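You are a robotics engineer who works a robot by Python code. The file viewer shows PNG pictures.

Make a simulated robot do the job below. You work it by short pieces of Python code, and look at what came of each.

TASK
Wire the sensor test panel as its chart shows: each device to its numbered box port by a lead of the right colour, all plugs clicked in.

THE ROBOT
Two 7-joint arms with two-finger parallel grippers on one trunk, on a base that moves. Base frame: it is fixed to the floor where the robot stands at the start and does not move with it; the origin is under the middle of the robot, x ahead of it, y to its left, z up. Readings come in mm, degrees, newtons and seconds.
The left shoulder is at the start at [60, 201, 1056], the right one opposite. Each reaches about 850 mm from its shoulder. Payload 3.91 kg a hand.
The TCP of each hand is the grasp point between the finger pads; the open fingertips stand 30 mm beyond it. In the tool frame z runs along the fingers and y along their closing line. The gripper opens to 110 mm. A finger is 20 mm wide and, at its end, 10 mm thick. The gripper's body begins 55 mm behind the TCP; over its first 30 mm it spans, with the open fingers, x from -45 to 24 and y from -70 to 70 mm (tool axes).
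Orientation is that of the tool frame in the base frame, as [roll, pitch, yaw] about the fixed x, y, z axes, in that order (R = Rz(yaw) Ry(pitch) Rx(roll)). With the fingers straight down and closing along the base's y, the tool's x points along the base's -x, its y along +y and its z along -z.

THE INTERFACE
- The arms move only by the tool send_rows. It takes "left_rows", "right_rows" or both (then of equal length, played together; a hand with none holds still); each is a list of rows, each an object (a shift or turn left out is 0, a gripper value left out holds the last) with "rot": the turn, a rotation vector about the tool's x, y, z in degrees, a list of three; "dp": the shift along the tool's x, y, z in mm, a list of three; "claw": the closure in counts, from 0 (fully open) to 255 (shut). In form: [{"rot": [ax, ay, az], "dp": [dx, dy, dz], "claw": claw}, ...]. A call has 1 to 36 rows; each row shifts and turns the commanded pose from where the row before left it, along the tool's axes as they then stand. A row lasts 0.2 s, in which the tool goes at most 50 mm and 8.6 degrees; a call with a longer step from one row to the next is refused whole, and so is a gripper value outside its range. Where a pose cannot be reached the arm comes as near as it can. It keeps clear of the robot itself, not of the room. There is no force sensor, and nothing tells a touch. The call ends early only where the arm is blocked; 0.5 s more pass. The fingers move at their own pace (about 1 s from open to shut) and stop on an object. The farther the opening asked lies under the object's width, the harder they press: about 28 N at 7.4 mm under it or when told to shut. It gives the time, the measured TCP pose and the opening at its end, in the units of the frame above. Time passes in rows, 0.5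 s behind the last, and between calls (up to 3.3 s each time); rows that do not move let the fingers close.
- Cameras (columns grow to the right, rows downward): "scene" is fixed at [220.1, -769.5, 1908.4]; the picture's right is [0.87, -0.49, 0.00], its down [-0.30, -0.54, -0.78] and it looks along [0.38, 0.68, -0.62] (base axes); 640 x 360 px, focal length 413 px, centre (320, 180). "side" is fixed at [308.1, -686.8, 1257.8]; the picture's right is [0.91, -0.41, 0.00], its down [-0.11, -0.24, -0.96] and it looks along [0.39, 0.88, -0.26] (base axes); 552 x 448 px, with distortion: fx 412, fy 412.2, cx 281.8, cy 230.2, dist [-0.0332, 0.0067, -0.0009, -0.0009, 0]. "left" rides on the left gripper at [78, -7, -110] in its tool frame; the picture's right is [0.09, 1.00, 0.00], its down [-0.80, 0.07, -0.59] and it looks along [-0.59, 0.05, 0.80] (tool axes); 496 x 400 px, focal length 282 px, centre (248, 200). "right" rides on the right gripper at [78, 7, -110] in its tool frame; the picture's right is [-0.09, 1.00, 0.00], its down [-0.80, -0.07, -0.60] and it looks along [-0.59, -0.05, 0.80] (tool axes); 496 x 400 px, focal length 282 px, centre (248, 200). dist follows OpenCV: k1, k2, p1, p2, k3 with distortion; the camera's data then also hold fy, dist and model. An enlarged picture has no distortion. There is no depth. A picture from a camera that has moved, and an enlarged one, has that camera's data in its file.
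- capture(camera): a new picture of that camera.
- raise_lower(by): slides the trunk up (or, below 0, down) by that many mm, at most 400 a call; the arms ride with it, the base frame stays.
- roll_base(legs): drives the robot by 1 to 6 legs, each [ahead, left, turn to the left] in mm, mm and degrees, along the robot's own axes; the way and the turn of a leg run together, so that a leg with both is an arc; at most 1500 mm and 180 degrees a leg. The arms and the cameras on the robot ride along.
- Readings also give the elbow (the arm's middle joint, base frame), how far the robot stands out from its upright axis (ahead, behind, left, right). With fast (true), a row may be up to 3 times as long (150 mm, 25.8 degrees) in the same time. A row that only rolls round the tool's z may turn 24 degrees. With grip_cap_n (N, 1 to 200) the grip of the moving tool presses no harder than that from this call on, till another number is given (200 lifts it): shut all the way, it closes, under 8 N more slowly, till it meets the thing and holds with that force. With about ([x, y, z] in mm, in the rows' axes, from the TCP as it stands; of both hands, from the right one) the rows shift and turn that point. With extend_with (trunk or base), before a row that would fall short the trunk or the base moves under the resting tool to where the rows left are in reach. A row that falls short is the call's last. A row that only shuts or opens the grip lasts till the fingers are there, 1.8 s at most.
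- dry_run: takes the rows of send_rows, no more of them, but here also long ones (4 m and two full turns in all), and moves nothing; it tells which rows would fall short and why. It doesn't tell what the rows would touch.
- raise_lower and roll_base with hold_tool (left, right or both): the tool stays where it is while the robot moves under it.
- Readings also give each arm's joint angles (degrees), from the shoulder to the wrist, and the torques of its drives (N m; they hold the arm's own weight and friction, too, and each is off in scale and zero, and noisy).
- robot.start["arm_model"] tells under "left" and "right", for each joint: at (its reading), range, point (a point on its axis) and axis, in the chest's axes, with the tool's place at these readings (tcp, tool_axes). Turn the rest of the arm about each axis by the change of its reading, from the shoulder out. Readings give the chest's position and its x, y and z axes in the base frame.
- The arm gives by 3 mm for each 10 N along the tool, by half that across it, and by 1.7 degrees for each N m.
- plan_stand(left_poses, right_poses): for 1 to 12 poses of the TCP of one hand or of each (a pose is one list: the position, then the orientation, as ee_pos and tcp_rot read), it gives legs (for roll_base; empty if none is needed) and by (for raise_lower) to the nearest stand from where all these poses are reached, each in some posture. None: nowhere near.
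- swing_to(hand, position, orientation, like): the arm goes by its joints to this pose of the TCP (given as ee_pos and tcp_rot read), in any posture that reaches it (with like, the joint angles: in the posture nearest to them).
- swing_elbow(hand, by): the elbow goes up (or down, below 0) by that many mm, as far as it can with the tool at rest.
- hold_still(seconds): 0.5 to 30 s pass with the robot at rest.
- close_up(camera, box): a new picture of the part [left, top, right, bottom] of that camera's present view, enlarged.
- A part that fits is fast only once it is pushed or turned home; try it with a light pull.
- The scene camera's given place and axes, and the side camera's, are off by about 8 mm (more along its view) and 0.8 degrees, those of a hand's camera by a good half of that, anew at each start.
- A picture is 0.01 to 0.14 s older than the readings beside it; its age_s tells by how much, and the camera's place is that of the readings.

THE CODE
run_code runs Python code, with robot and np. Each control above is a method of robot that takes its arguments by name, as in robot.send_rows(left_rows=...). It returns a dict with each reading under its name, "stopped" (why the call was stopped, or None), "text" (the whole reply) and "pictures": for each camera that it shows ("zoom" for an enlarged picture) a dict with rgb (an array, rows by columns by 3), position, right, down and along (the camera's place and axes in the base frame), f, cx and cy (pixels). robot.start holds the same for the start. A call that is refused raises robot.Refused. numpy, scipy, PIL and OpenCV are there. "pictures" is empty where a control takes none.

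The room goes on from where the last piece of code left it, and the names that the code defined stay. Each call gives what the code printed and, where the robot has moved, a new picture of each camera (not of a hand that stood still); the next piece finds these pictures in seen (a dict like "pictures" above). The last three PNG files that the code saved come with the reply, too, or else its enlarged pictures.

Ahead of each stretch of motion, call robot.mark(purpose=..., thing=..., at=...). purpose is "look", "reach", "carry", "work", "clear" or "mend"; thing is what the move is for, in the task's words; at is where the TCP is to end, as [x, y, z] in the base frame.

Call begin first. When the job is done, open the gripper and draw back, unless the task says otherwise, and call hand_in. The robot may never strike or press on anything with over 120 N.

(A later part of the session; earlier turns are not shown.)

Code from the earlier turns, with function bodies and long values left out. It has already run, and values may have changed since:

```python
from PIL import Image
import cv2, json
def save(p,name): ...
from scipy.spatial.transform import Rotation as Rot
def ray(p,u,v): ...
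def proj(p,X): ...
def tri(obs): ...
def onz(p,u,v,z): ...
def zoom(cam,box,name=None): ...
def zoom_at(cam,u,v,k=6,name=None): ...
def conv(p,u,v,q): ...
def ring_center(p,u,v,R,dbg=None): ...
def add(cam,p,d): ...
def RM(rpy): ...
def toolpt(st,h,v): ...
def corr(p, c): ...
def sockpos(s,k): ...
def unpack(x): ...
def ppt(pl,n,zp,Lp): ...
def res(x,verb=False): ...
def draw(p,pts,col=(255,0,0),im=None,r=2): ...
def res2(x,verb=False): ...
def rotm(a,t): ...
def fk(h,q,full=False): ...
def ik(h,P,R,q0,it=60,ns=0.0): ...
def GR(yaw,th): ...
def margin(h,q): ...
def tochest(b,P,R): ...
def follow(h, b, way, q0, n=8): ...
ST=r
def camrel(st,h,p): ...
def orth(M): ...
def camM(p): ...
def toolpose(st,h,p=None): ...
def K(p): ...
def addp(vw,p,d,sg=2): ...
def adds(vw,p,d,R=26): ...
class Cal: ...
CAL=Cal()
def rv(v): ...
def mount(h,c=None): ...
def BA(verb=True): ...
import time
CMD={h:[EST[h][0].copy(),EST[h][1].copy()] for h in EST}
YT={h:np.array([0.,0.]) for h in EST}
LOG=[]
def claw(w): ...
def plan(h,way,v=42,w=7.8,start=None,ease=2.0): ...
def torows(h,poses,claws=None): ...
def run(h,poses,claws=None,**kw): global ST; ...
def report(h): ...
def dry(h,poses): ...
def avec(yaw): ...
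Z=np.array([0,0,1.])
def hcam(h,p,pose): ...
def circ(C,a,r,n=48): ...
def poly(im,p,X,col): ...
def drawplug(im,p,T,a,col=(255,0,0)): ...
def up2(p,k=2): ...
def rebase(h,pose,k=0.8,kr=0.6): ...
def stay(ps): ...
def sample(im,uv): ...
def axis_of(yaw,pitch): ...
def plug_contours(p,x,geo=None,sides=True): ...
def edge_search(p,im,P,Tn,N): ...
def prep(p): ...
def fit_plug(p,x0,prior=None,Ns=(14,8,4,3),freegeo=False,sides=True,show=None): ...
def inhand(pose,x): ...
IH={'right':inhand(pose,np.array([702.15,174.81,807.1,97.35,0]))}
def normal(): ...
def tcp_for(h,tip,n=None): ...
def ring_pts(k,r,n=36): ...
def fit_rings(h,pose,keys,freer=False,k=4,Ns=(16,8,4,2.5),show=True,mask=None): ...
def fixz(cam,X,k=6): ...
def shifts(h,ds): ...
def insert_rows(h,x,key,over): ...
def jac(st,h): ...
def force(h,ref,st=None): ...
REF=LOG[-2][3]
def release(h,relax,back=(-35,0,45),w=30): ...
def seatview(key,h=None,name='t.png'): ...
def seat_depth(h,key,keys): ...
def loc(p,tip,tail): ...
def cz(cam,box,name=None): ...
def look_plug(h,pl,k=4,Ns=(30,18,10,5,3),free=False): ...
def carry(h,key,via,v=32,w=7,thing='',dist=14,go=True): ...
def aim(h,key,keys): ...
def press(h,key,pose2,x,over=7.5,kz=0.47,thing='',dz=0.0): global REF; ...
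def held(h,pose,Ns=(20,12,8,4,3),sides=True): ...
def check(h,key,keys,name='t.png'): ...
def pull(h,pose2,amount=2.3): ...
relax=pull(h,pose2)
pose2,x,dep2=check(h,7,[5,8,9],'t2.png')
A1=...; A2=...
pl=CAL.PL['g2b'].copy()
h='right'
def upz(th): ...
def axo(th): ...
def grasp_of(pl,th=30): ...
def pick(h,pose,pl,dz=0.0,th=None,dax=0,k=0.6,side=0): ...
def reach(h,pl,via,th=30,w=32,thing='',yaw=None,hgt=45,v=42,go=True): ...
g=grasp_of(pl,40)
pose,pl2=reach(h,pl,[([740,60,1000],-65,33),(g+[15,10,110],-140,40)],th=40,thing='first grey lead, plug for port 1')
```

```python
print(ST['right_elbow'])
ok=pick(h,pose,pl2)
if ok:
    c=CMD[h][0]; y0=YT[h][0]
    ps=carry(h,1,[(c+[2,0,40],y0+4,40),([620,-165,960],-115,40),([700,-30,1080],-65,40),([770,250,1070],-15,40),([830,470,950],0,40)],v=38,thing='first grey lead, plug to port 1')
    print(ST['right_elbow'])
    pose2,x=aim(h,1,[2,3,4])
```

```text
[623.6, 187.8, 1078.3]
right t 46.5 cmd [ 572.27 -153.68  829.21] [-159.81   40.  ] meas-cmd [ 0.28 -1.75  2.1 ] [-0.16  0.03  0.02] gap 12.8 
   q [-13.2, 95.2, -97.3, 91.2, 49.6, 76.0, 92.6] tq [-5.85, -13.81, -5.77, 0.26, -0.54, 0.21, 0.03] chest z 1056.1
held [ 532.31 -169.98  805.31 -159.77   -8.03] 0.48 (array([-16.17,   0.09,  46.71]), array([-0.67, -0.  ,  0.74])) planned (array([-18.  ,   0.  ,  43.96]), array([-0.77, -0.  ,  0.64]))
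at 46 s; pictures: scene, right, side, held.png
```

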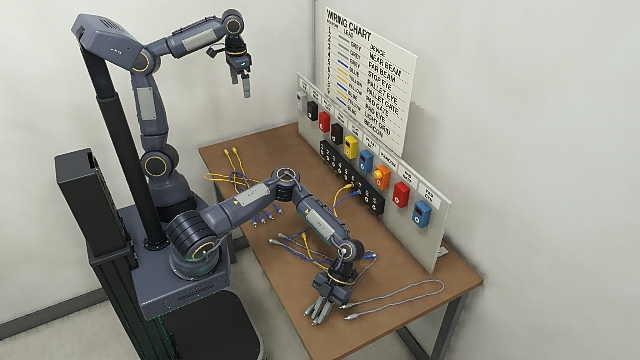

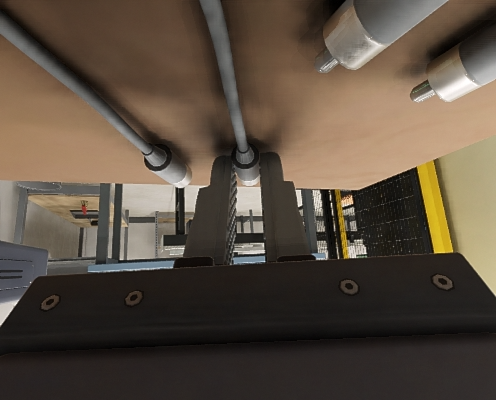

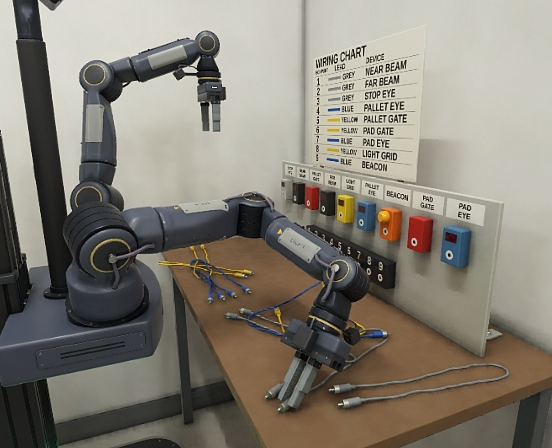

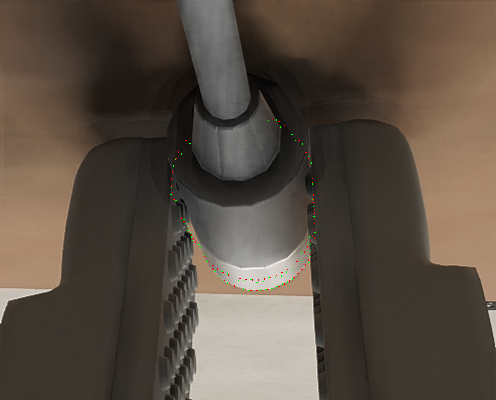

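```python
def score(p,x,im=None):
    im=prep(p) if im is None else im
    P,Tn,I=plug_contours(p,x); E,n,gs=edge_search(p,im,P,Tn,1.25)
    return float(sum(np.mean(np.sqrt(np.minimum(gs[I==i],25))) for i in range(4)))
def fit_multi(p,x0,prior=None,show=None,dzs=(-3,-2,-1,0,1,2,3),dls=(0,),Ns=(9,6,4,3),pen=0.03):
    best=None; im=prep(p); x0=np.array(x0,float); lat=avec(x0[3]+90); ax=avec(x0[3])
    for dz in dzs:
      for dl in dls:
        xs=x0.copy(); xs[:3]+=lat*dl+(ax*dz*1.3 if prior else Z*dz)
        x,rms=fit_plug(p,xs,prior=prior,Ns=Ns); sc_=score(p,x,im)-pen*abs(x[4]-x0[4])
        if best is None or sc_>best[0]: best=(sc_,x,rms)
    x,rms=fit_plug(p,best[1],prior=prior,Ns=(3,),show=show); return x,rms
def held(h,pose,Ns=None,sides=True):
    t,a=IH[h]; T=pose[0]+pose[1]@t; A=pose[1]@a
    full=hcam(h,zoom(h,[0,0,496,400]),pose); uv=proj(full,T-27*A); W=zoom_at(h,*uv,5); p=hcam(h,W,pose)
    x0=[*T,np.degrees(np.arctan2(A[1],A[0])),np.degrees(np.arcsin(A[2]))]; im=up2(p)['rgb']
    x,rms=fit_multi(p,x0,show=im) if Ns is None else fit_plug(p,x0,show=im,Ns=Ns)
    return x,rms,im
W0=zoom(h,[0,0,496,400]); pose=toolpose(ST,h,W0); t=time.time(); x,rms,im=held(h,pose); print(x,rms,inhand(pose,x),IH[h],time.time()-t); Image.fromarray(im).save('t.png')
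```

```text
[ 534.16 -169.51  807.24 -159.35   -0.11] 0.4712950549223502 (array([-15.96,   0.29,  44.01]), array([-0.76,  0.01,  0.64])) (array([-18.  ,   0.  ,  43.96]), array([-0.77, -0.  ,  0.64])) 4.670716285705566
at 46 s; pictures: t.png
```

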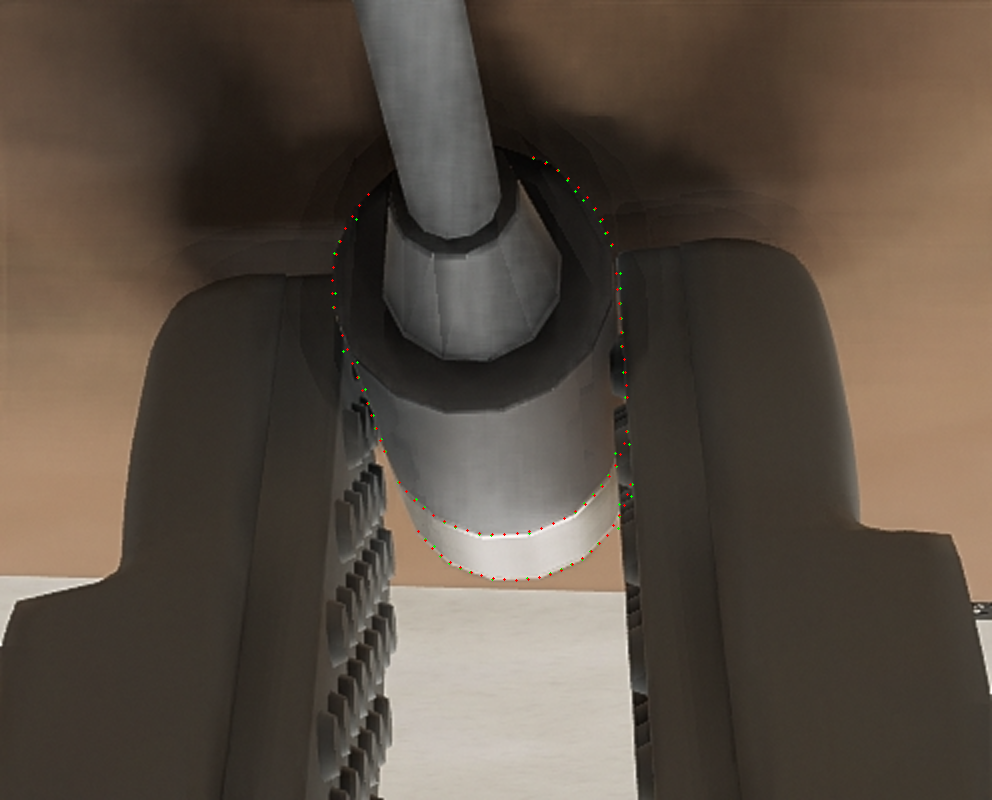

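```python
IH[h]=inhand(pose,x); rebase(h,pose,0.5,0.5)
c=CMD[h][0]; y0=YT[h][0]
ps=carry(h,1,[(c+[2,0,40],y0+4,40),([620,-165,960],-115,40),([700,-30,1080],-65,40),([770,250,1070],-15,40),([830,470,950],0,40)],v=38,thing='first grey lead, plug to port 1')
print(ST['right_elbow'])
pose2,x=aim(h,1,[2,3,4])
```

```text
35 every row is in reach
right t 54.4 cmd [891.29 509.42 898.95] [-1.06 40.12] meas-cmd [ 2.96 -2.02  1.2 ] [ 0.16 -0.07 -0.11] gap 12.8 
   q [-57.5, 98.9, -76.2, 38.2, 44.2, 46.1, 34.3] tq [-5.42, -21.79, -3.88, -2.94, -0.32, -0.6, -0.01] chest z 1054.4
[476.9, 386.1, 1099.7]
rings: d [ 0.03 -0.02  0.03 -0.71 -0.58 -0.18] r 9.52 med res px 0.24 n [36, 36, 36]
tip depth -11.44 lat [-0.02 -2.1   0.82] yaw,pitch [-1.27  0.32] rms 0.38 
  inhand [-16.49  -0.09  44.68] was [-15.96   0.29  44.01] pose-cmd [ 1.72 -1.76  0.72]
at 58 s; pictures: scene, right, side, t.png
```

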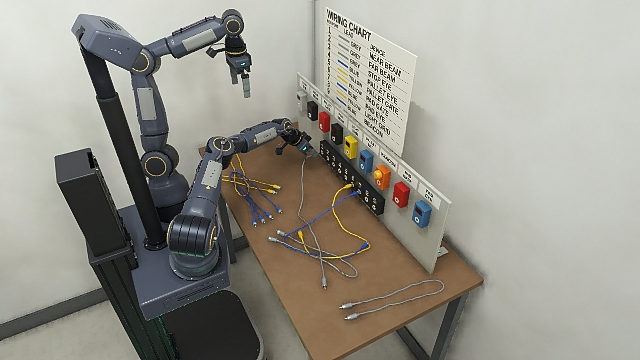

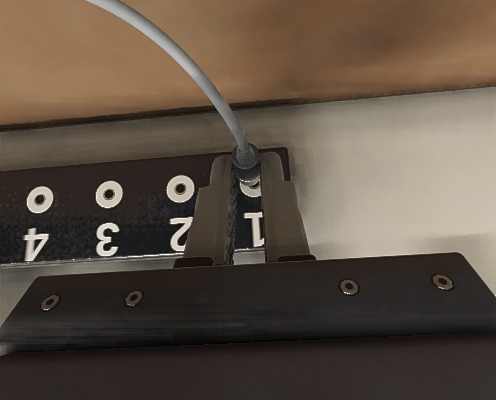

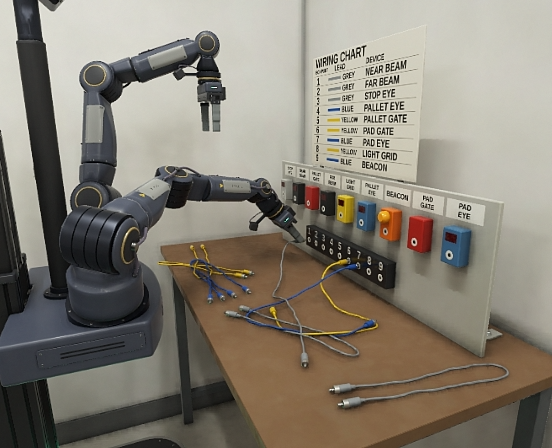

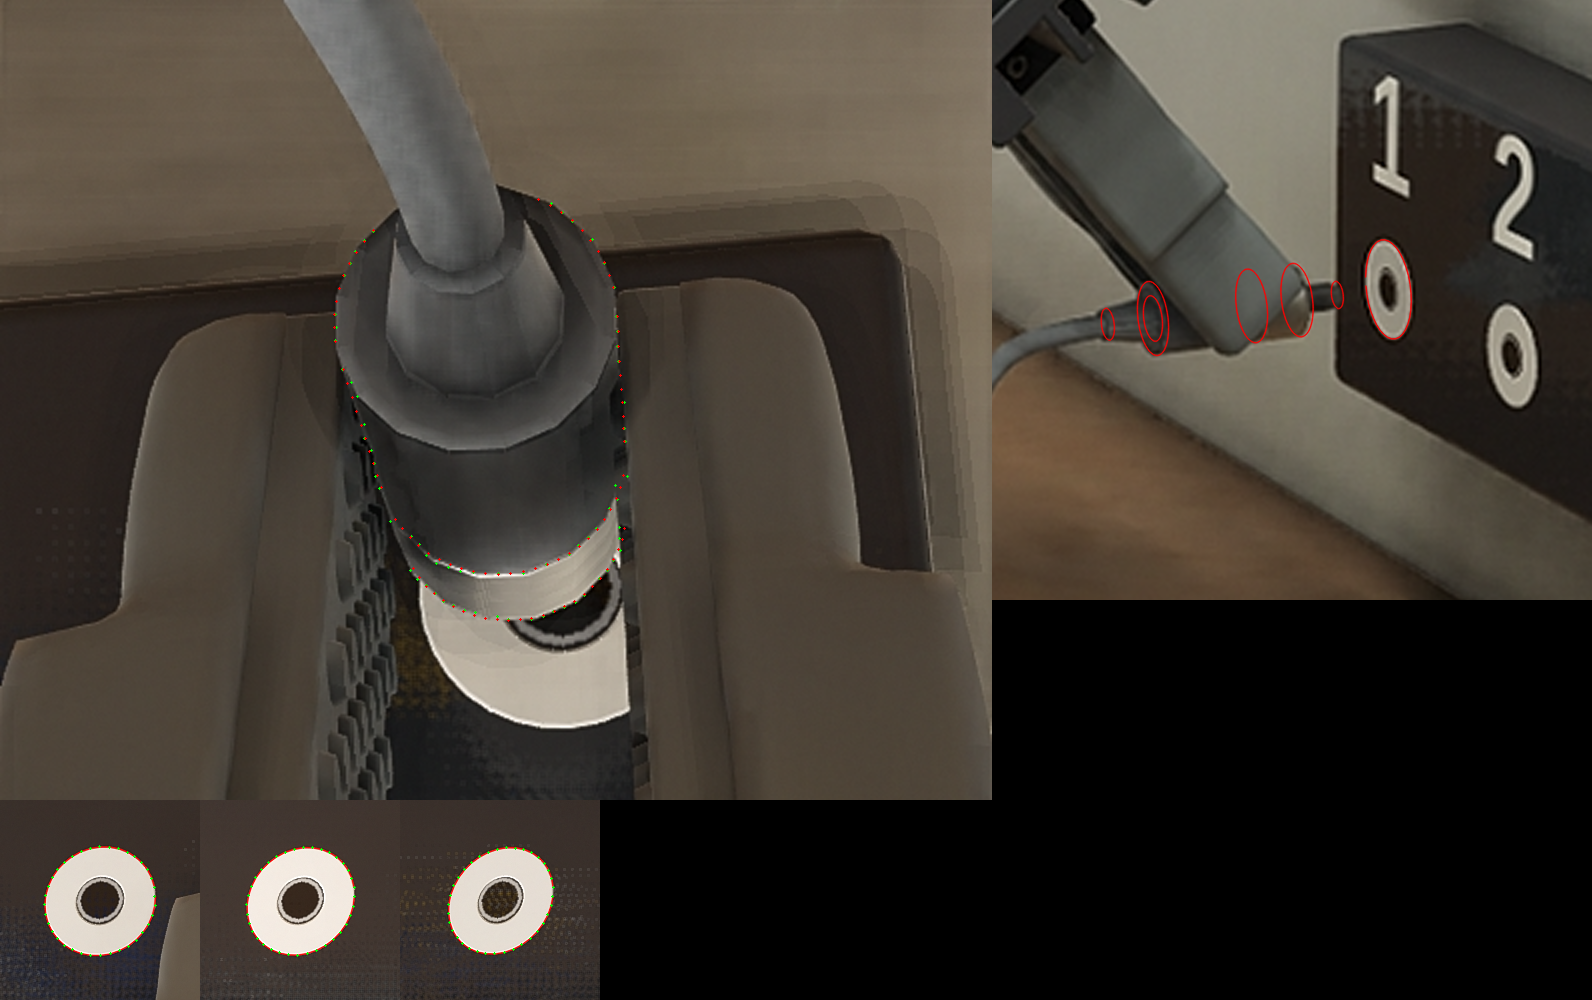

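```python
def Jfull(h,q):
    p,R,pts,axs=fk(h,q,True); tip=p+R@np.array([-10,0,30.]); return np.cross(axs,tip-pts),axs,np.cross(axs,p-pts)
for i,(hh,P,R,st) in enumerate(LOG):
    Pm,Rm=toolpose(st,hh); print(i,st['t'],Pm-P,np.degrees(Rot.from_matrix(Rm@R.T).as_rotvec()))
data=[(3,2,[-3.79,0.38,-1.64],[-0.16,0.63,-0.16]),(4,2,[-6.56,0.77,-3.83],[-0.44,1.42,-0.41]),(10,9,[-7.73,0.08,-2.57],[-0.09,1.26,0.02])]
for i,j,d,rr in data:
    st=LOG[i][3]; F=force('right',LOG[j][3],st)[0]; Jt,Jr,Jp=Jfull('right',st['right_joint angles']); tau=Jt@F/1000
    A=np.stack([np.r_[-Jp[s].T@tau[s]*np.pi/180,-3*Jr[s].T@tau[s]] for s in (slice(0,4),slice(4,7))],1); b=np.r_[d,3*np.array(rr)]
    c=np.linalg.lstsq(A,b,rcond=None)[0]; print(F,c*1000,A@c,b)
```

```text
0 7.1 [-2.12 -0.83 -2.25] [ 0.2  -0.19 -0.21]
1 9.3 [2.09 1.64 2.66] [0.19 0.03 0.25]
2 13.8 [ 0.94 -0.43  1.64] [ 0.07 -0.07  0.15]
3 21.9 [-1.9  0.9 -0.5] [-0.09  0.56 -0.01]
4 24.9 [-4.64  1.09 -3.76] [-0.37  1.35 -0.26]
5 25.7 [3.41 0.52 0.51] [-0.51 -0.65 -0.32]
6 27.5 [-0.06  2.22 -0.23] [-0.27 -0.28 -0.37]
7 29.9 [ 2.28  0.17 -0.37] [-0.15 -0.05  0.  ]
8 31.9 [-0.62 -0.37  0.71] [ 0.17  0.01 -0.04]
9 34.4 [-0.99  2.02 -1.59] [ 0.05  0.16 -0.27]
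10 36.5 [-6.27 -0.01 -2.27] [-0.04  1.42 -0.25]
11 37.2 [ 3.79 -0.16  1.12] [-0.03 -0.   -0.25]
12 39.1 [ 1.25  2.21 -0.56] [0.01 0.13 0.03]
13 44.3 [ 2.65 -2.5   1.67] [ 0.03 -0.03  0.04]
14 46.5 [ 0.28 -1.75  2.1 ] [-0.16  0.03  0.02]
15 54.4 [ 2.96 -2.02  1.2 ] [ 0.16 -0.07 -0.11]
[ 9.41  1.98 -1.26] [ 21.36 495.85] [-2.83 -0.18 -1.91 -0.23  2.6   0.37] [-3.79  0.38 -1.64 -0.48  1.89 -0.48]
[13.46  1.94  4.78] [ 18.37 472.15] [-5.48 -0.07 -4.16 -0.22  5.02  0.52] [-6.56  0.77 -3.83 -1.32  4.26 -1.23]
[16.21 -0.39  3.78] [ 11.22 442.54] [-5.32  1.31 -3.66  0.57  4.92  1.09] [-7.73  0.08 -2.57 -0.27  3.78  0.06]
at 58 s; pictures: none, as the robot has not moved
```

```python
CJ=np.array([0.018]*4+[0.47]*3)
def give(h,F):
    Jt,Jr,Jp=Jfull(h,ST[h+'_joint angles']); tau=Jt@np.array(F,float)/1000; return Jt.T@(CJ*tau)*np.pi/180
def press(h,key,pose2,x,F=19,thing='',dz=0.0):
    global REF
    REF=dict((k,v) for k,v in ST.items() if k!='pictures')
    IH[h]=inhand(pose2,x); rebase(h,pose2,1.0,0.0)
    n=normal(); gv=give(h,F*n); over=gv@n+0.5; gl=(gv-(gv@n)*n)*0.8; print('give',gv)
    S=sockpos(CAL.SP,key)+dz*Z; d=S-x[:3]; ax=d@n; lat=d-ax*n; tot=ax+8.7+over
    st=[ax*0.3,ax*0.6,ax*0.85]; st+=list(np.linspace(st[-1],tot,int(np.ceil((tot-st[-1])/3.3))+1)[1:])
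    ks=[np.clip((s-ax-6.0)/(2.7+over),0,1) for s in st]
    ps=shifts(h,[lat*min(1,(i+1)/2)+n*s+gl*k for i,(s,k) in enumerate(zip(st,ks))])
    robot.mark(purpose='work',thing=thing,at=[float(a) for a in CMD[h][0]+lat+n*(ax+8.7)])
    run(h,ps)
def pull(h,pose2,F=6.5):
    n=normal(); tipv=np.array([-15,0,30.]); e=(pose2[0]+pose2[1]@tipv)-(CMD[h][0]+CMD[h][1]@tipv)
    gv=give(h,F*n); gv=gv+0.5*n; d=e-gv
    run(h,shifts(h,[d*0.4,d*0.78,d])); return gv
press(h,1,pose2,x,thing='press the grey plug home in port 1')
pose2,x,dep=check(h,1,[2,3,4],'t1.png')
```

```text
give [5.01 0.03 4.2 ]
right t 60.3 cmd [918.68 509.55 902.2 ] [-1.06 40.12] meas-cmd [-5.34  0.55 -2.01] [ 0.1   1.12 -0.31] gap 12.8 
   q [-50.5, 99.9, -77.9, 25.7, 42.2, 51.8, 38.3] tq [-5.36, -27.03, -5.62, -3.95, -1.35, -2.86, 0.0] chest z 1054.3
rings: d [-0.01 -0.02  0.06 -0.59 -0.22 -0.26] r 9.52 med res px 0.23 n [36, 36, 29]
depth if centred 7.08 | raw 7.36 lat [ 0.    0.06 -0.1 ] yaw,pitch [-1.66 -0.78] rms 0.28 
  inhand [-16.4   -0.22  44.57] was [-16.49  -0.09  44.68] pose-cmd [-6.23  0.26 -2.75] force (array([9.57, 1.68, 5.22]), 14.2)
at 61 s; pictures: scene, right, side, t1.png
```

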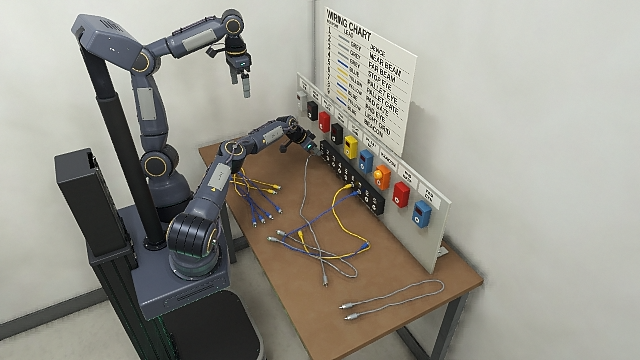

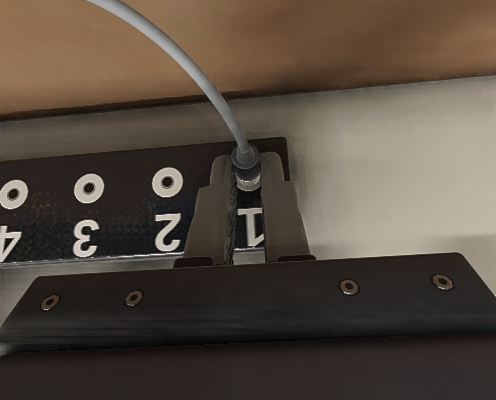

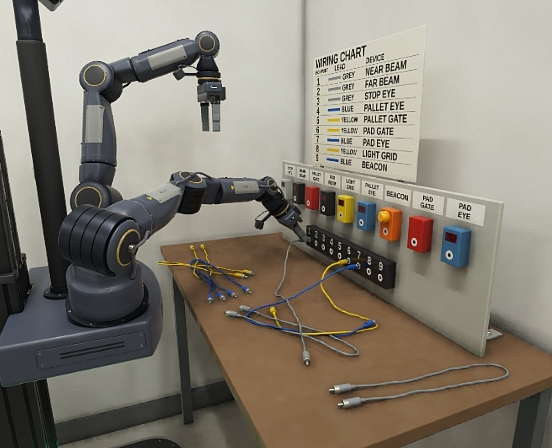

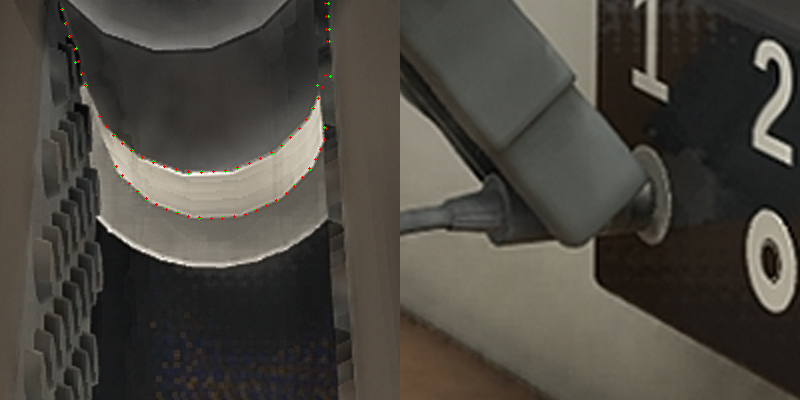

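```python
def more(h,a,kz=0.5):
    n=normal(); d=a*n+kz*a*Z; run(h,shifts(h,[d*0.5,d]))
more(h,3.6,0.5)
pose2,x,dep=check(h,1,[2,3,4],'t1.png')
```

```text
right t 61.7 cmd [922.28 509.51 904.  ] [-1.06 40.12] meas-cmd [-6.12  0.47 -4.18] [-0.03  1.5  -0.25] gap 12.8 
   q [-49.2, 100.1, -78.2, 23.2, 41.8, 53.1, 38.9] tq [-4.65, -29.73, -6.24, -4.84, -1.79, -3.54, 0.08] chest z 1053.9
rings: d [-0.03 -0.03  0.02 -1.18 -0.42  0.13] r 9.52 med res px 0.24 n [36, 36, 27]
depth if centred 9.02 | raw 9.16 lat [ 0.    0.07 -0.05] yaw,pitch [-1.69 -1.39] rms 0.32 
  inhand [-16.25  -0.24  44.57] was [-16.49  -0.09  44.68] pose-cmd [-7.77  0.35 -4.23] force (array([11.77,  1.95,  8.2 ]), 18.8)
at 63 s; pictures: scene, side, t1.png
```

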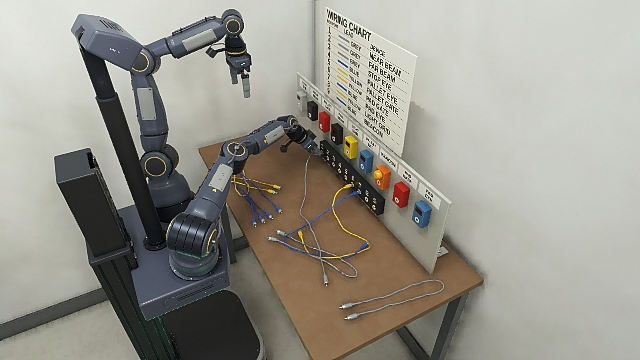

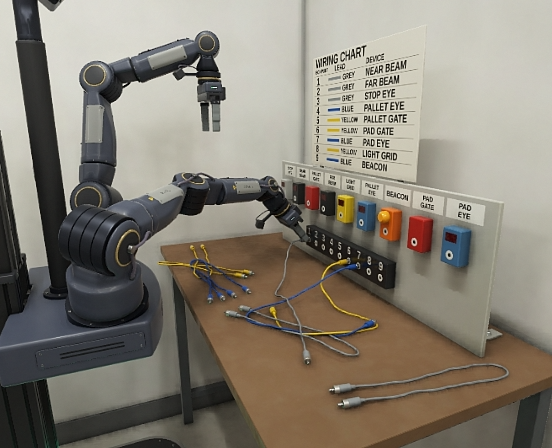

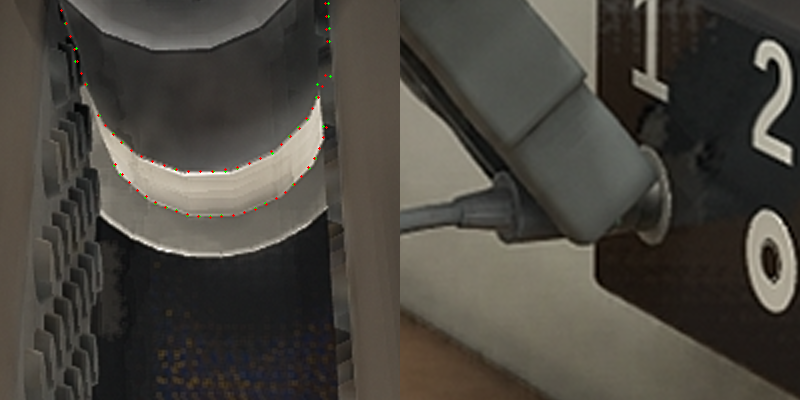

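```python
def finish(h,key,keys,pose2,dep,thing,back=(-35,0,45),Fp=7):
    relax=pull(h,pose2,Fp)
    pose3,x,dep2=check(h,key,keys,'t2.png')
    if dep2>8.0 and dep2>dep-0.8:
        robot.mark(purpose='clear',thing=thing,at=[float(a) for a in CMD[h][0]+np.array(back)])
        release(h,relax*0.8,back=back); x,im=seat_depth(h,key,keys); return True
    print('DID NOT HOLD'); return False
finish(h,1,[2,3,4],pose2,dep,'grey plug in port 1')
A1=cz('scene',[250,175,450,335],'A1.png'); A2=cz('side',[215,270,415,420],'A2.png')
```

```text
right t 66.9 cmd [911.7  509.85 897.41] [-1.06 40.12] meas-cmd [3.06 0.59 1.67] [ 0.13 -0.3  -0.08] gap 12.8 
   q [-52.0, 100.0, -77.6, 28.5, 42.0, 49.1, 37.9] tq [-8.69, -20.32, -2.23, -3.32, 0.11, 0.34, 0.08] chest z 1055.0
rings: d [ 0.02 -0.03  0.03 -1.11 -0.46  0.37] r 9.52 med res px 0.24 n [36, 36, 25]
depth if centred 8.9 | raw 9.25 lat [ 0.    0.08 -0.11] yaw,pitch [-1.44  0.51] rms 0.3 
  inhand [-16.32  -0.18  44.65] was [-16.49  -0.09  44.68] pose-cmd [ 2.02 -0.23  1.21] force (array([-7.25, -0.09,  0.49]), -6.8)
right t 69.7 cmd [878.66 509.75 943.66] [-1.06 40.12] meas-cmd [-0.69  3.46  0.23] [-0.09  0.19 -0.17] gap 30.5 
   q [-61.5, 95.6, -78.0, 41.8, 45.8, 49.4, 32.0] tq [-4.54, -20.59, -4.74, -3.09, -0.45, -0.5, 0.07] chest z 1058.3
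rings: d [-0.04 -0.02  0.06 -0.64 -0.62  0.  ] r 9.52 med res px 0.24 n [36, 36, 36]
socket 1 depth 8.05 yaw,pitch [-1.33 -0.58] rms 0.44
at 70 s; pictures: scene, right, side, t2.png, A1.png, A2.png
```

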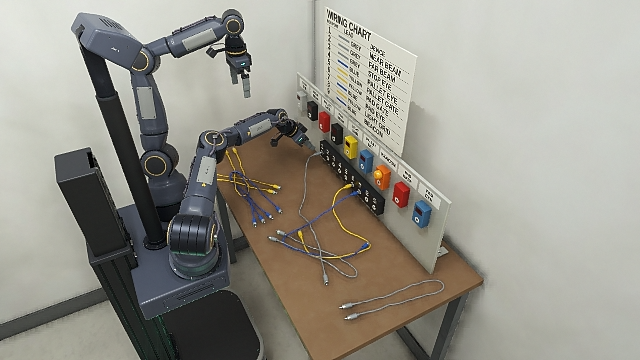

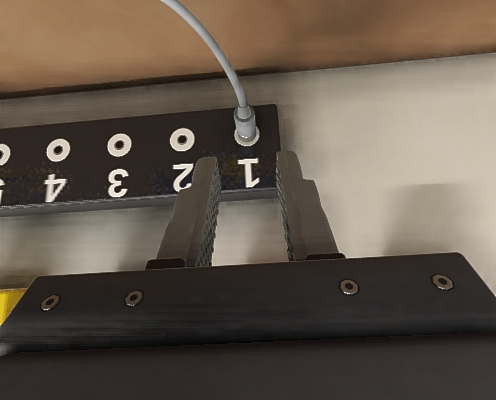

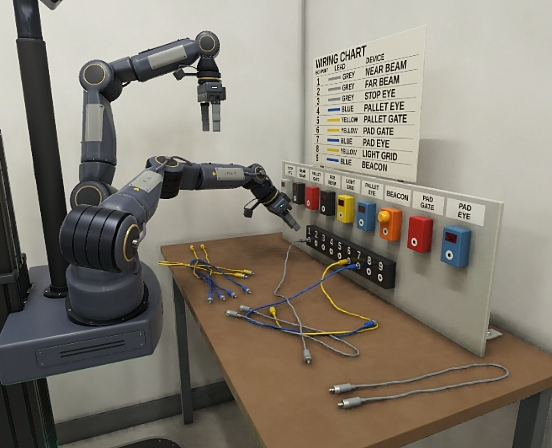

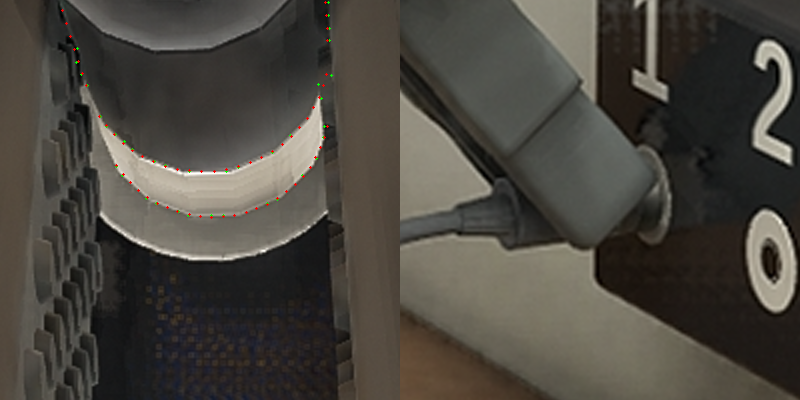

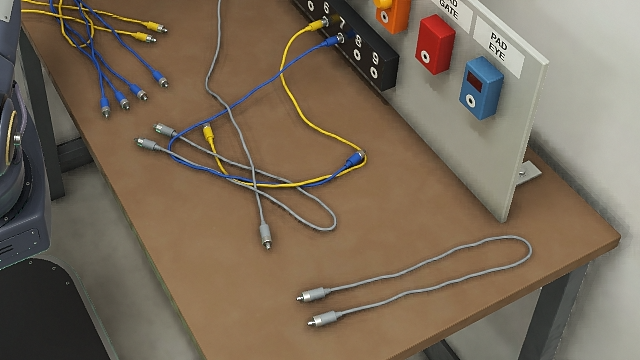

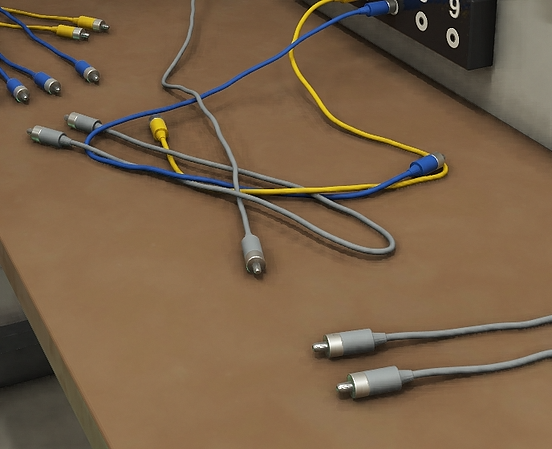

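```python
def seats(keys,cam='side',name='t.png',k=4):
    ims=[]; n=normal()
    for key in keys:
        S=sockpos(CAL.SP,key); q=up2(fixz(cam,S),k); s=q['rgb'].copy(); u,v=proj(q,S-10*n).astype(int)
        for s_,r_ in ((0,9.52),(9.7,7.0)):
            C=circ(S-s_*n,n,r_,24)
            for e in proj(q,C): cv2.circle(s,(int(e[0]),int(e[1])),1,(255,0,0),-1)
        s=s[v-150:v+150,u-160:u+160].copy(); cv2.putText(s,str(key),(5,25),0,0.8,(255,255,255),2); ims.append(s)
    while len(ims)%5 and len(ims)>5: ims.append(ims[0]*0)
    Image.fromarray(np.vstack([np.hstack(ims[i:i+5]) for i in range(0,len(ims),5)])).save(name)
seats([1,6,7]); Image.fromarray(seat_depth(h,1,[2,3,4])[1]).save('t2.png')
```

```text
rings: d [-0.04 -0.02  0.04 -0.41 -0.83 -0.04] r 9.52 med res px 0.23 n [36, 36, 36]
socket 1 depth 8.28 yaw,pitch [-1.52 -0.48] rms 0.47
at 70 s; pictures: t.png, t2.png
```

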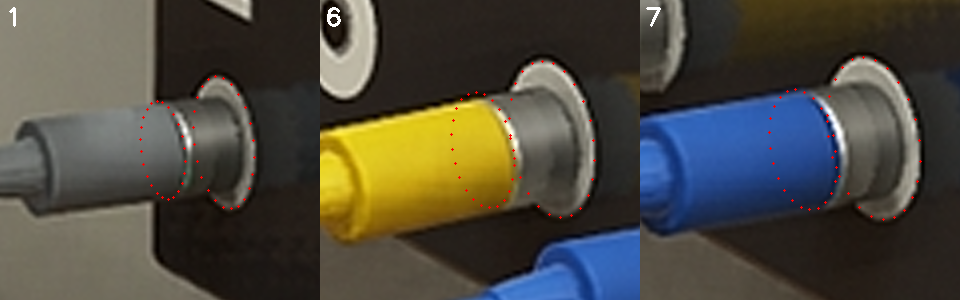

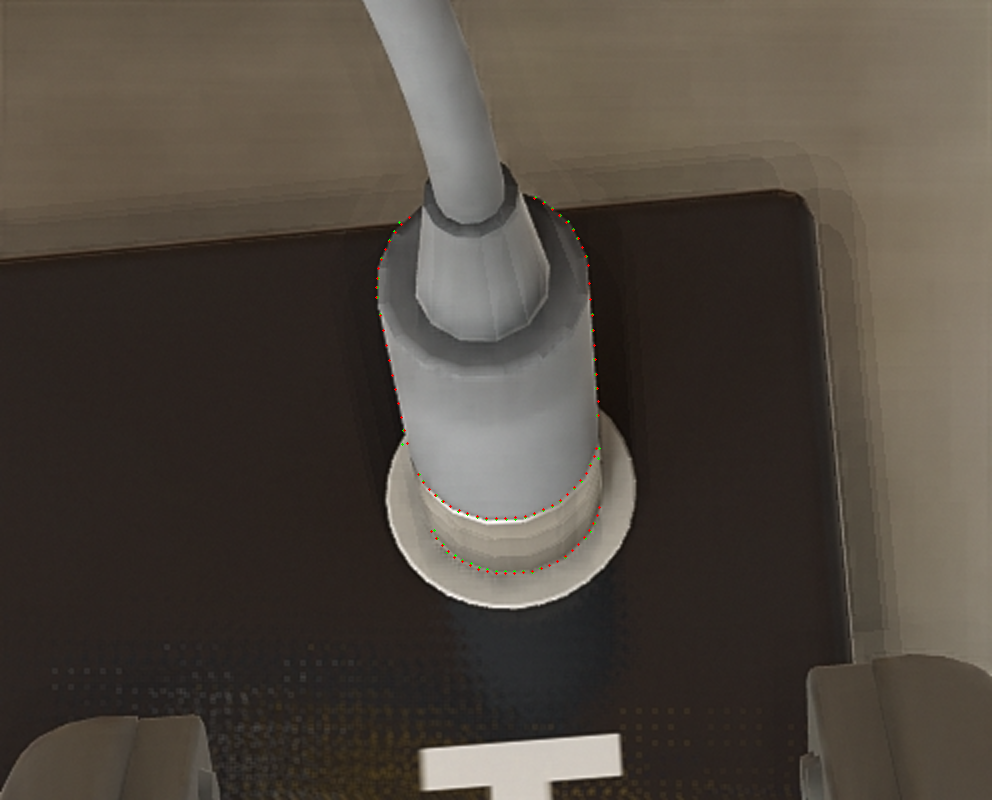

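```python
def look_plug(h,pl,k=4,dzs=(-4,-2,0,2,4),dls=(-4,-2,0,2,4)):
    W0=zoom(h,[0,0,496,400]); pose=toolpose(ST,h,W0); full=hcam(h,W0,pose); T=np.array([pl[0],pl[1],CAL.ZP])
    W=zoom_at(h,*proj(full,T-25*avec(pl[2])),k); p=hcam(h,W,pose); im=up2(p)['rgb']; drawplug(im,up2(p),T,avec(pl[2]),(0,255,255))
    x,rms=fit_multi(p,[*T,pl[2],0],prior=lambda y:[(y[2]-CAL.ZP)/0.05,y[4]/0.05],show=im,dzs=dzs,dls=dls,Ns=(12,6,3))
    x2,rms2=fit_plug(p,x,Ns=(4,3))
    print('plug',x,round(rms,2),'free',x2,round(rms2,2),'was',pl); Image.fromarray(im).save('t.png')
    return pose,np.array([x[0],x[1],x[3]])
loc(A1,(308,322),(342,314)); loc(A2,(338,389),(412,374)); pl=CAL.PL['g1b'].copy(); print(pl)
rebase(h,toolpose(ST,h),0.5,0.5); g=grasp_of(pl,35); c=CMD[h][0]
via=[([770,330,1010],-25,36),([680,20,1020],-105,35),(g+[0,15,115],-170,35)]
ps=plan(h,via+[(g+45*Z,pl[2]-360,35)],ease=2.5)
ps2=ps+plan(h,[(g,pl[2]-360,35),([680,-215,960],-135,35),([730,-60,1080],-70,35),([780,220,1070],-15,35),([840,440,950],0,35),([922,459,902],0,35)],start=ps[-1])
print(dry(h,ps2))
pose,pl2=reach(h,pl,via,th=35,yaw=pl[2]-360,thing='second grey lead, plug for port 2'); print(ST['right_elbow'])
```

```text
loc [ 630.81 -195.42] 165.8 len 47.8
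loc [ 629.85 -197.82] 172.0 len 49.1
[ 629.86 -197.3   170.21]
every row is in reach
29 every row is in reach
right t 76.7 cmd [ 669.77 -204.18  875.11] [-189.79   35.  ] meas-cmd [ 1.48 -1.   -2.96] [0.02 0.14 0.22] gap 31.7 
   q [8.7, 83.1, -98.3, 50.4, 52.6, 105.6, 127.5] tq [-6.63, -18.29, -4.78, -0.53, -0.56, 0.42, 0.03] chest z 1056.4
plug [ 629.75 -198.37  806.64  170.25   -1.55] 0.47 free [ 629.36 -198.3   806.37  170.3    -1.65] 0.26 was [ 629.86 -197.3   170.21]
[627.6, 45.7, 1075.5]
at 77 s; pictures: scene, right, side, t.png
```

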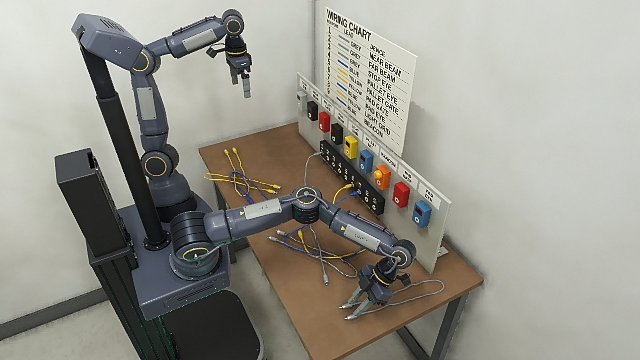

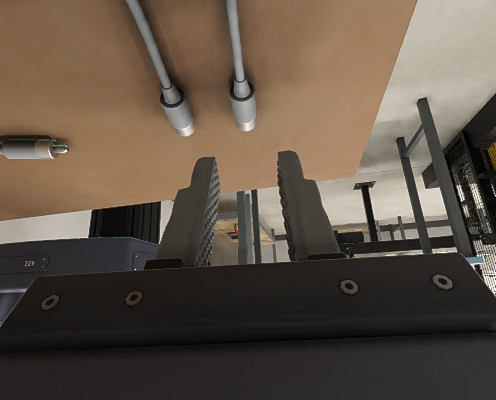

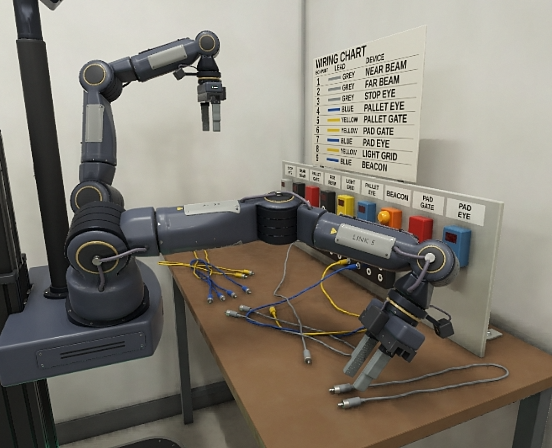

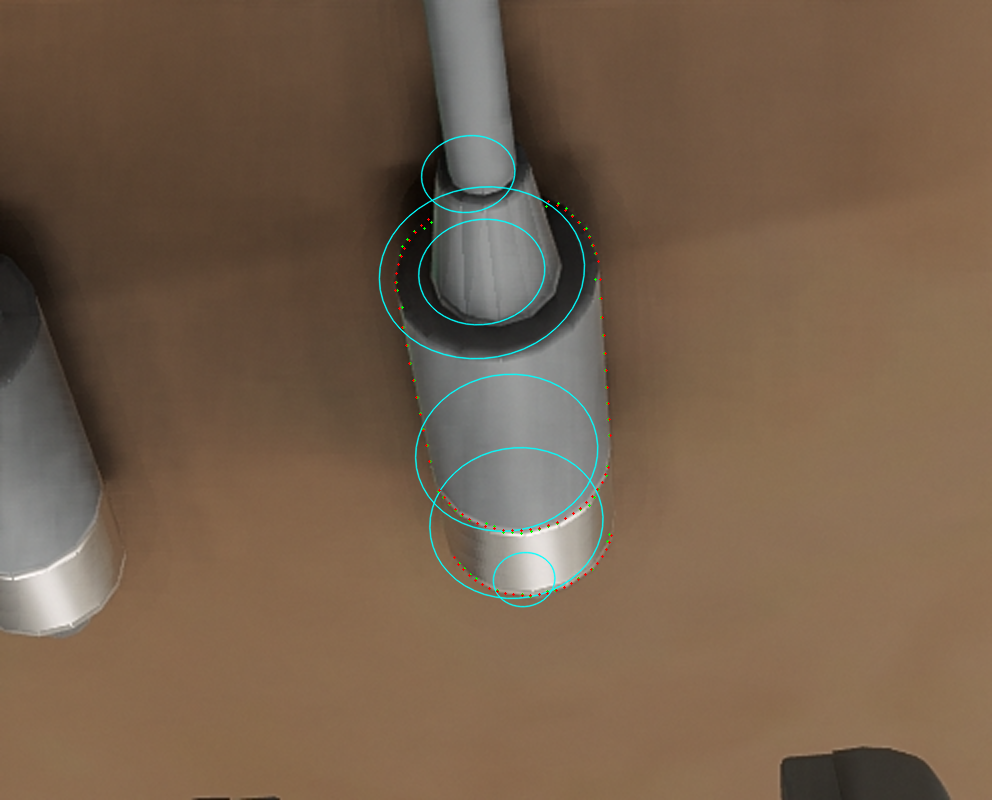

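```python
ok=pick(h,pose,pl2,dz=-0.6,k=0.5)
if ok:
    c=CMD[h][0]; y0=YT[h][0]
    ps=carry(h,2,[(c+[0,0,40],y0+4,35),([680,-215,960],-135,35),([720,-70,1080],-70,35),([770,200,1070],-15,35),([830,425,955],0,35)],v=38,thing='second grey lead, plug to port 2')
    print(ST['right_elbow'])
    pose2,x=aim(h,2,[3,4,5])
```

```text
right t 78.6 cmd [ 669.67 -205.23  829.51] [-189.75   35.  ] meas-cmd [-0.87  0.85  0.8 ] [0.08 0.29 0.04] gap 12.8 
   q [10.3, 86.3, -95.6, 49.9, 53.8, 102.1, 129.5] tq [-5.65, -15.96, -3.34, -0.26, -0.11, 0.07, 0.04] chest z 1056.4
held [ 628.4  -196.93  807.75  169.94    0.38] 0.51 (array([-20.27,  -0.21,  42.  ]), array([-0.82, -0.01,  0.57])) planned (array([-20.32,  -0.  ,  41.59]), array([-0.82, -0.  ,  0.57]))
39 every row is in reach
right t 88.1 cmd [890.66 459.45 898.42] [-0.24 34.9 ] meas-cmd [-0.85 -1.43  1.5 ] [ 0.1   0.12 -0.07] gap 12.7 
   q [-57.8, 92.7, -69.6, 49.5, 45.9, 43.9, 21.7] tq [-5.66, -20.31, -4.66, -3.79, -0.2, -0.63, 0.09] chest z 1056.0
[477.9, 380.0, 1140.3]
rings: d [ 0.02  0.01  0.11 -0.62 -0.83 -0.07] r 9.52 med res px 0.25 n [36, 36, 36]
code26:10: RuntimeWarning: invalid value encountered in arccos
  lim=np.arccos(geo['r']/d); P=[];Tn=[];I=[]
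tip depth -17.06 lat [-0.02 -2.02  0.71] yaw,pitch [-0.96 -1.09] rms 0.48 
  inhand [-19.31  -0.44  41.81] was [-20.27  -0.21  42.  ] pose-cmd [-2.11 -1.84  0.94]
at 92 s; pictures: scene, right, side, held.png, t.png
```

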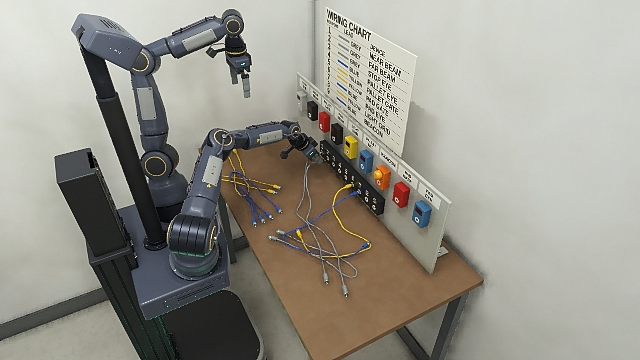

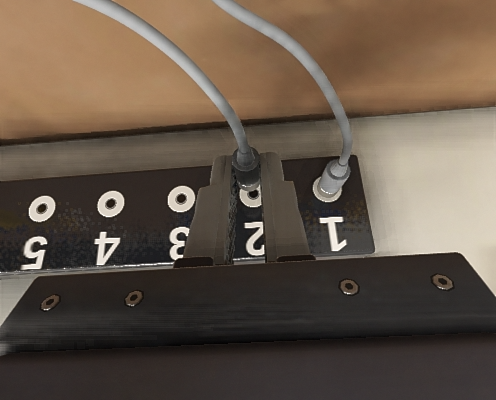

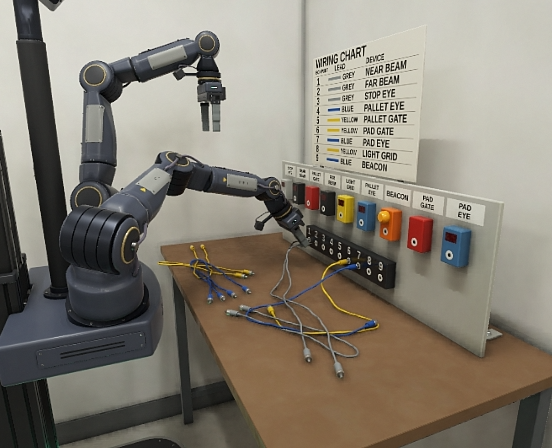

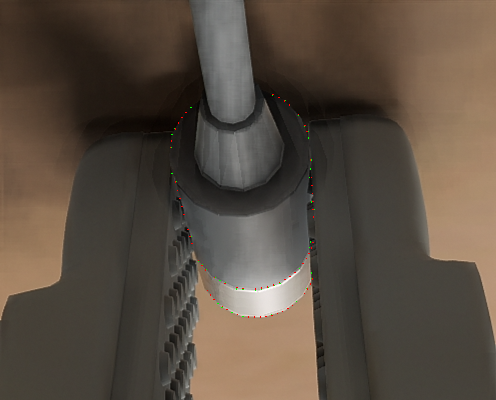

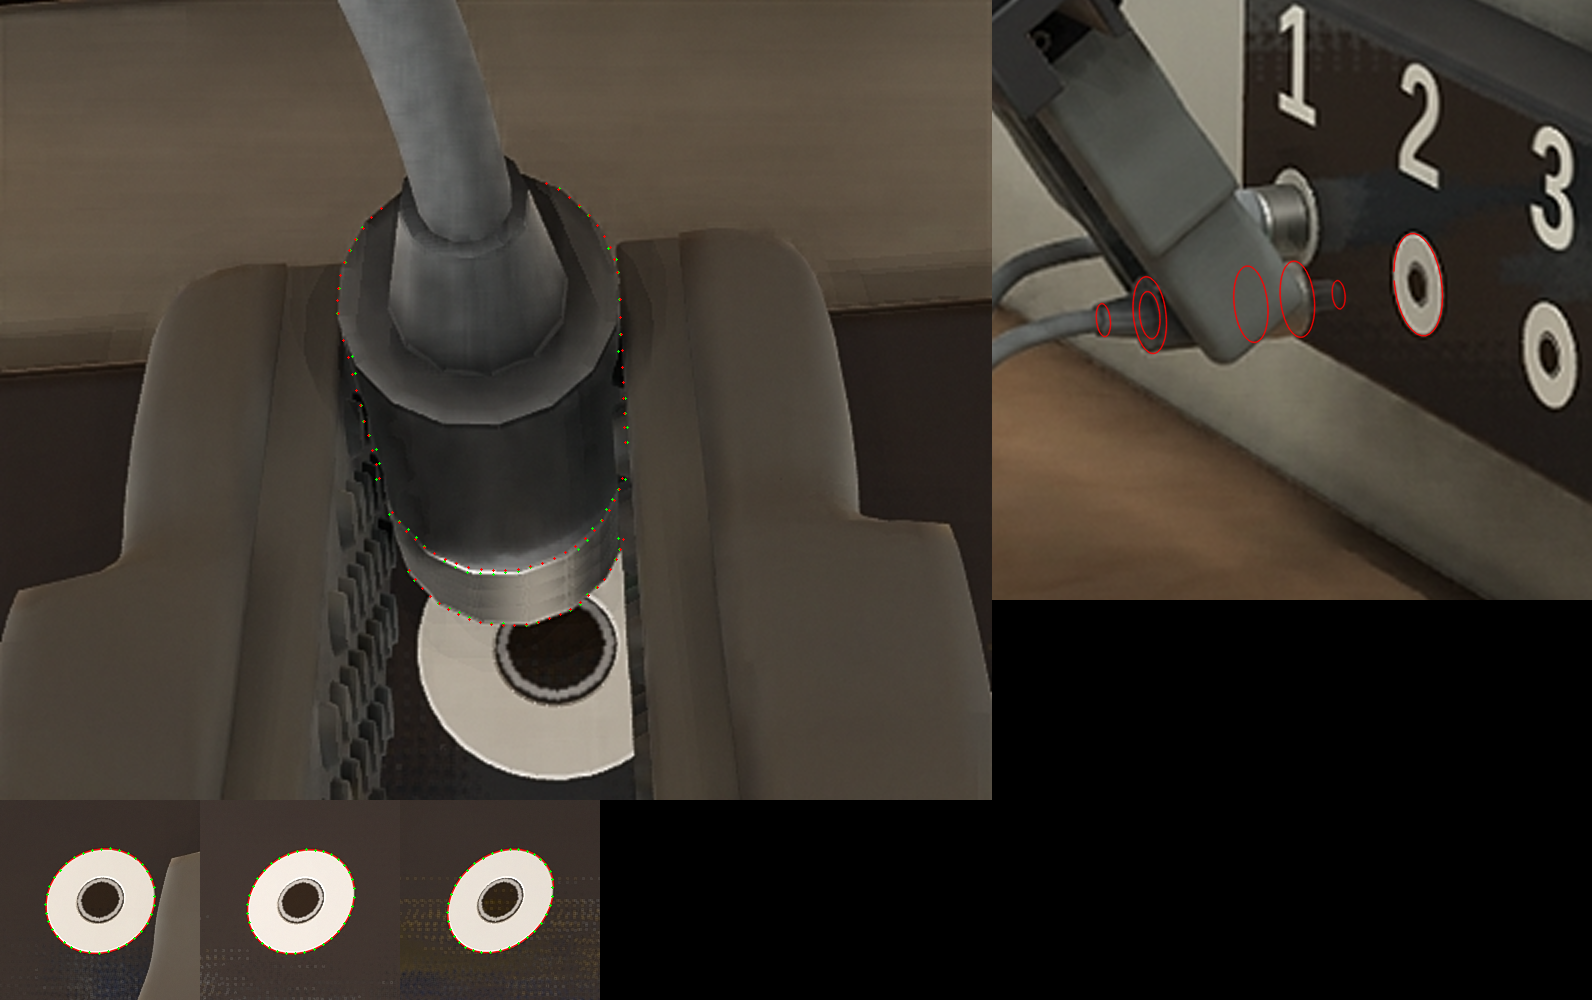

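```python
import warnings; warnings.filterwarnings('ignore')
def press(h,key,pose2,x,F=19,thing='',dz=0.0,extra=2.6):
    global REF
    REF=dict((k,v) for k,v in ST.items() if k!='pictures')
    IH[h]=inhand(pose2,x); rebase(h,pose2,1.0,0.0)
    n=normal(); gv=give(h,F*n); over=gv@n+extra; gl=(gv-(gv@n)*n)*1.05; print('give',gv)
    S=sockpos(CAL.SP,key)+dz*Z; d=S-x[:3]; ax=d@n; lat=d-ax*n; tot=ax+8.7+over
    st=[ax*0.3,ax*0.6,ax*0.85]; st+=list(np.linspace(st[-1],tot,int(np.ceil((tot-st[-1])/3.3))+1)[1:])
    ks=[np.clip((s-ax-6.0)/(2.7+over),0,1) for s in st]
    ps=shifts(h,[lat*min(1,(i+1)/2)+n*s+gl*k for i,(s,k) in enumerate(zip(st,ks))])
    robot.mark(purpose='work',thing=thing,at=[float(a) for a in CMD[h][0]+lat+n*(ax+8.7)])
    run(h,ps)
def plug_in(h,key,keys,pose2,x,name,back=(-35,0,45),**kw):
    press(h,key,pose2,x,thing='press the %s home'%name,**kw)
    p2,x2,dep=check(h,key,keys,'t1.png')
    if dep<8.3 or dep>10: print('NOT HOME',dep); return False,p2,dep
    return finish(h,key,keys,p2,dep,name,back=back),p2,dep
_plan=plan
def plan(h,way,v=42,w=7.8,start=None,ease=2.0):
    ps=_plan(h,way,v,w,start,ease)
    while 36<len(ps)<46 and (v<49 or w<8.4):
        v=min(49,v*1.04); w=min(8.4,w*1.04); ps=_plan(h,way,v,w,start,ease)
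    return ps
ok,pose2,dep=plug_in(h,2,[3,4,5],pose2,x,'grey plug in port 2')
A1=cz('scene',[200,135,400,315],'A1.png'); A2=cz('side',[150,225,390,400],'A2.png')
```

```text
give [5.98 0.08 4.55]
right t 94.0 cmd [922.91 459.41 903.43] [-0.24 34.9 ] meas-cmd [-5.31 -0.25 -3.41] [-0.25  1.84 -0.41] gap 12.7 
   q [-50.0, 94.8, -71.4, 35.1, 43.4, 51.1, 26.4] tq [-4.37, -27.91, -7.66, -7.44, -1.07, -4.84, 0.02] chest z 1055.7
rings: d [-0.04 -0.03  0.03 -1.58  0.35  0.06] r 9.52 med res px 0.24 n [36, 36, 24]
depth if centred 8.84 | raw 8.64 lat [0.   0.03 0.08] yaw,pitch [-1.4  -3.08] rms 0.36 
  inhand [-18.99  -0.43  41.59] was [-19.31  -0.44  41.81] pose-cmd [-7.55  0.33 -3.89] force (array([17.75,  4.01,  5.94]), 22.6)
right t 96.3 cmd [912.06 459.51 896.96] [-0.24 34.9 ] meas-cmd [3.53 0.09 1.05] [-0.02 -0.24 -0.44] gap 12.7 
   q [-52.3, 94.6, -71.0, 39.7, 43.6, 47.0, 25.6] tq [-9.13, -19.11, -1.98, -3.73, 0.52, 0.25, -0.04] chest z 1055.5
rings: d [ 0.01 -0.02  0.05 -0.37  0.18  0.23] r 9.52 med res px 0.24 n [36, 36, 23]
depth if centred 8.82 | raw 9.02 lat [ 0.    0.02 -0.08] yaw,pitch [-1.25 -0.79] rms 0.28 
  inhand [-19.11  -0.37  41.63] was [-19.31  -0.44  41.81] pose-cmd [2.69 0.05 1.2 ] force (array([-5.74,  2.34, -1.36]), -6.5)
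right t 98.9 cmd [879.27 459.47 943.27] [-0.24 34.9 ] meas-cmd [-0.46  0.07  0.91] [0.18 0.17 0.09] gap 30.4 
   q [-60.6, 88.6, -71.0, 51.7, 45.5, 47.2, 20.4] tq [-4.84, -19.42, -5.04, -4.03, -0.3, -0.51, 0.06] chest z 1056.2
rings: d [-0.02 -0.04  0.04 -0.48  0.18  0.08] r 9.52 med res px 0.24 n [36, 36, 36]
socket 2 depth 7.97 yaw,pitch [-0.87 -2.06] rms 0.27
at 100 s; pictures: scene, right, side, t2.png, A1.png, A2.png
```

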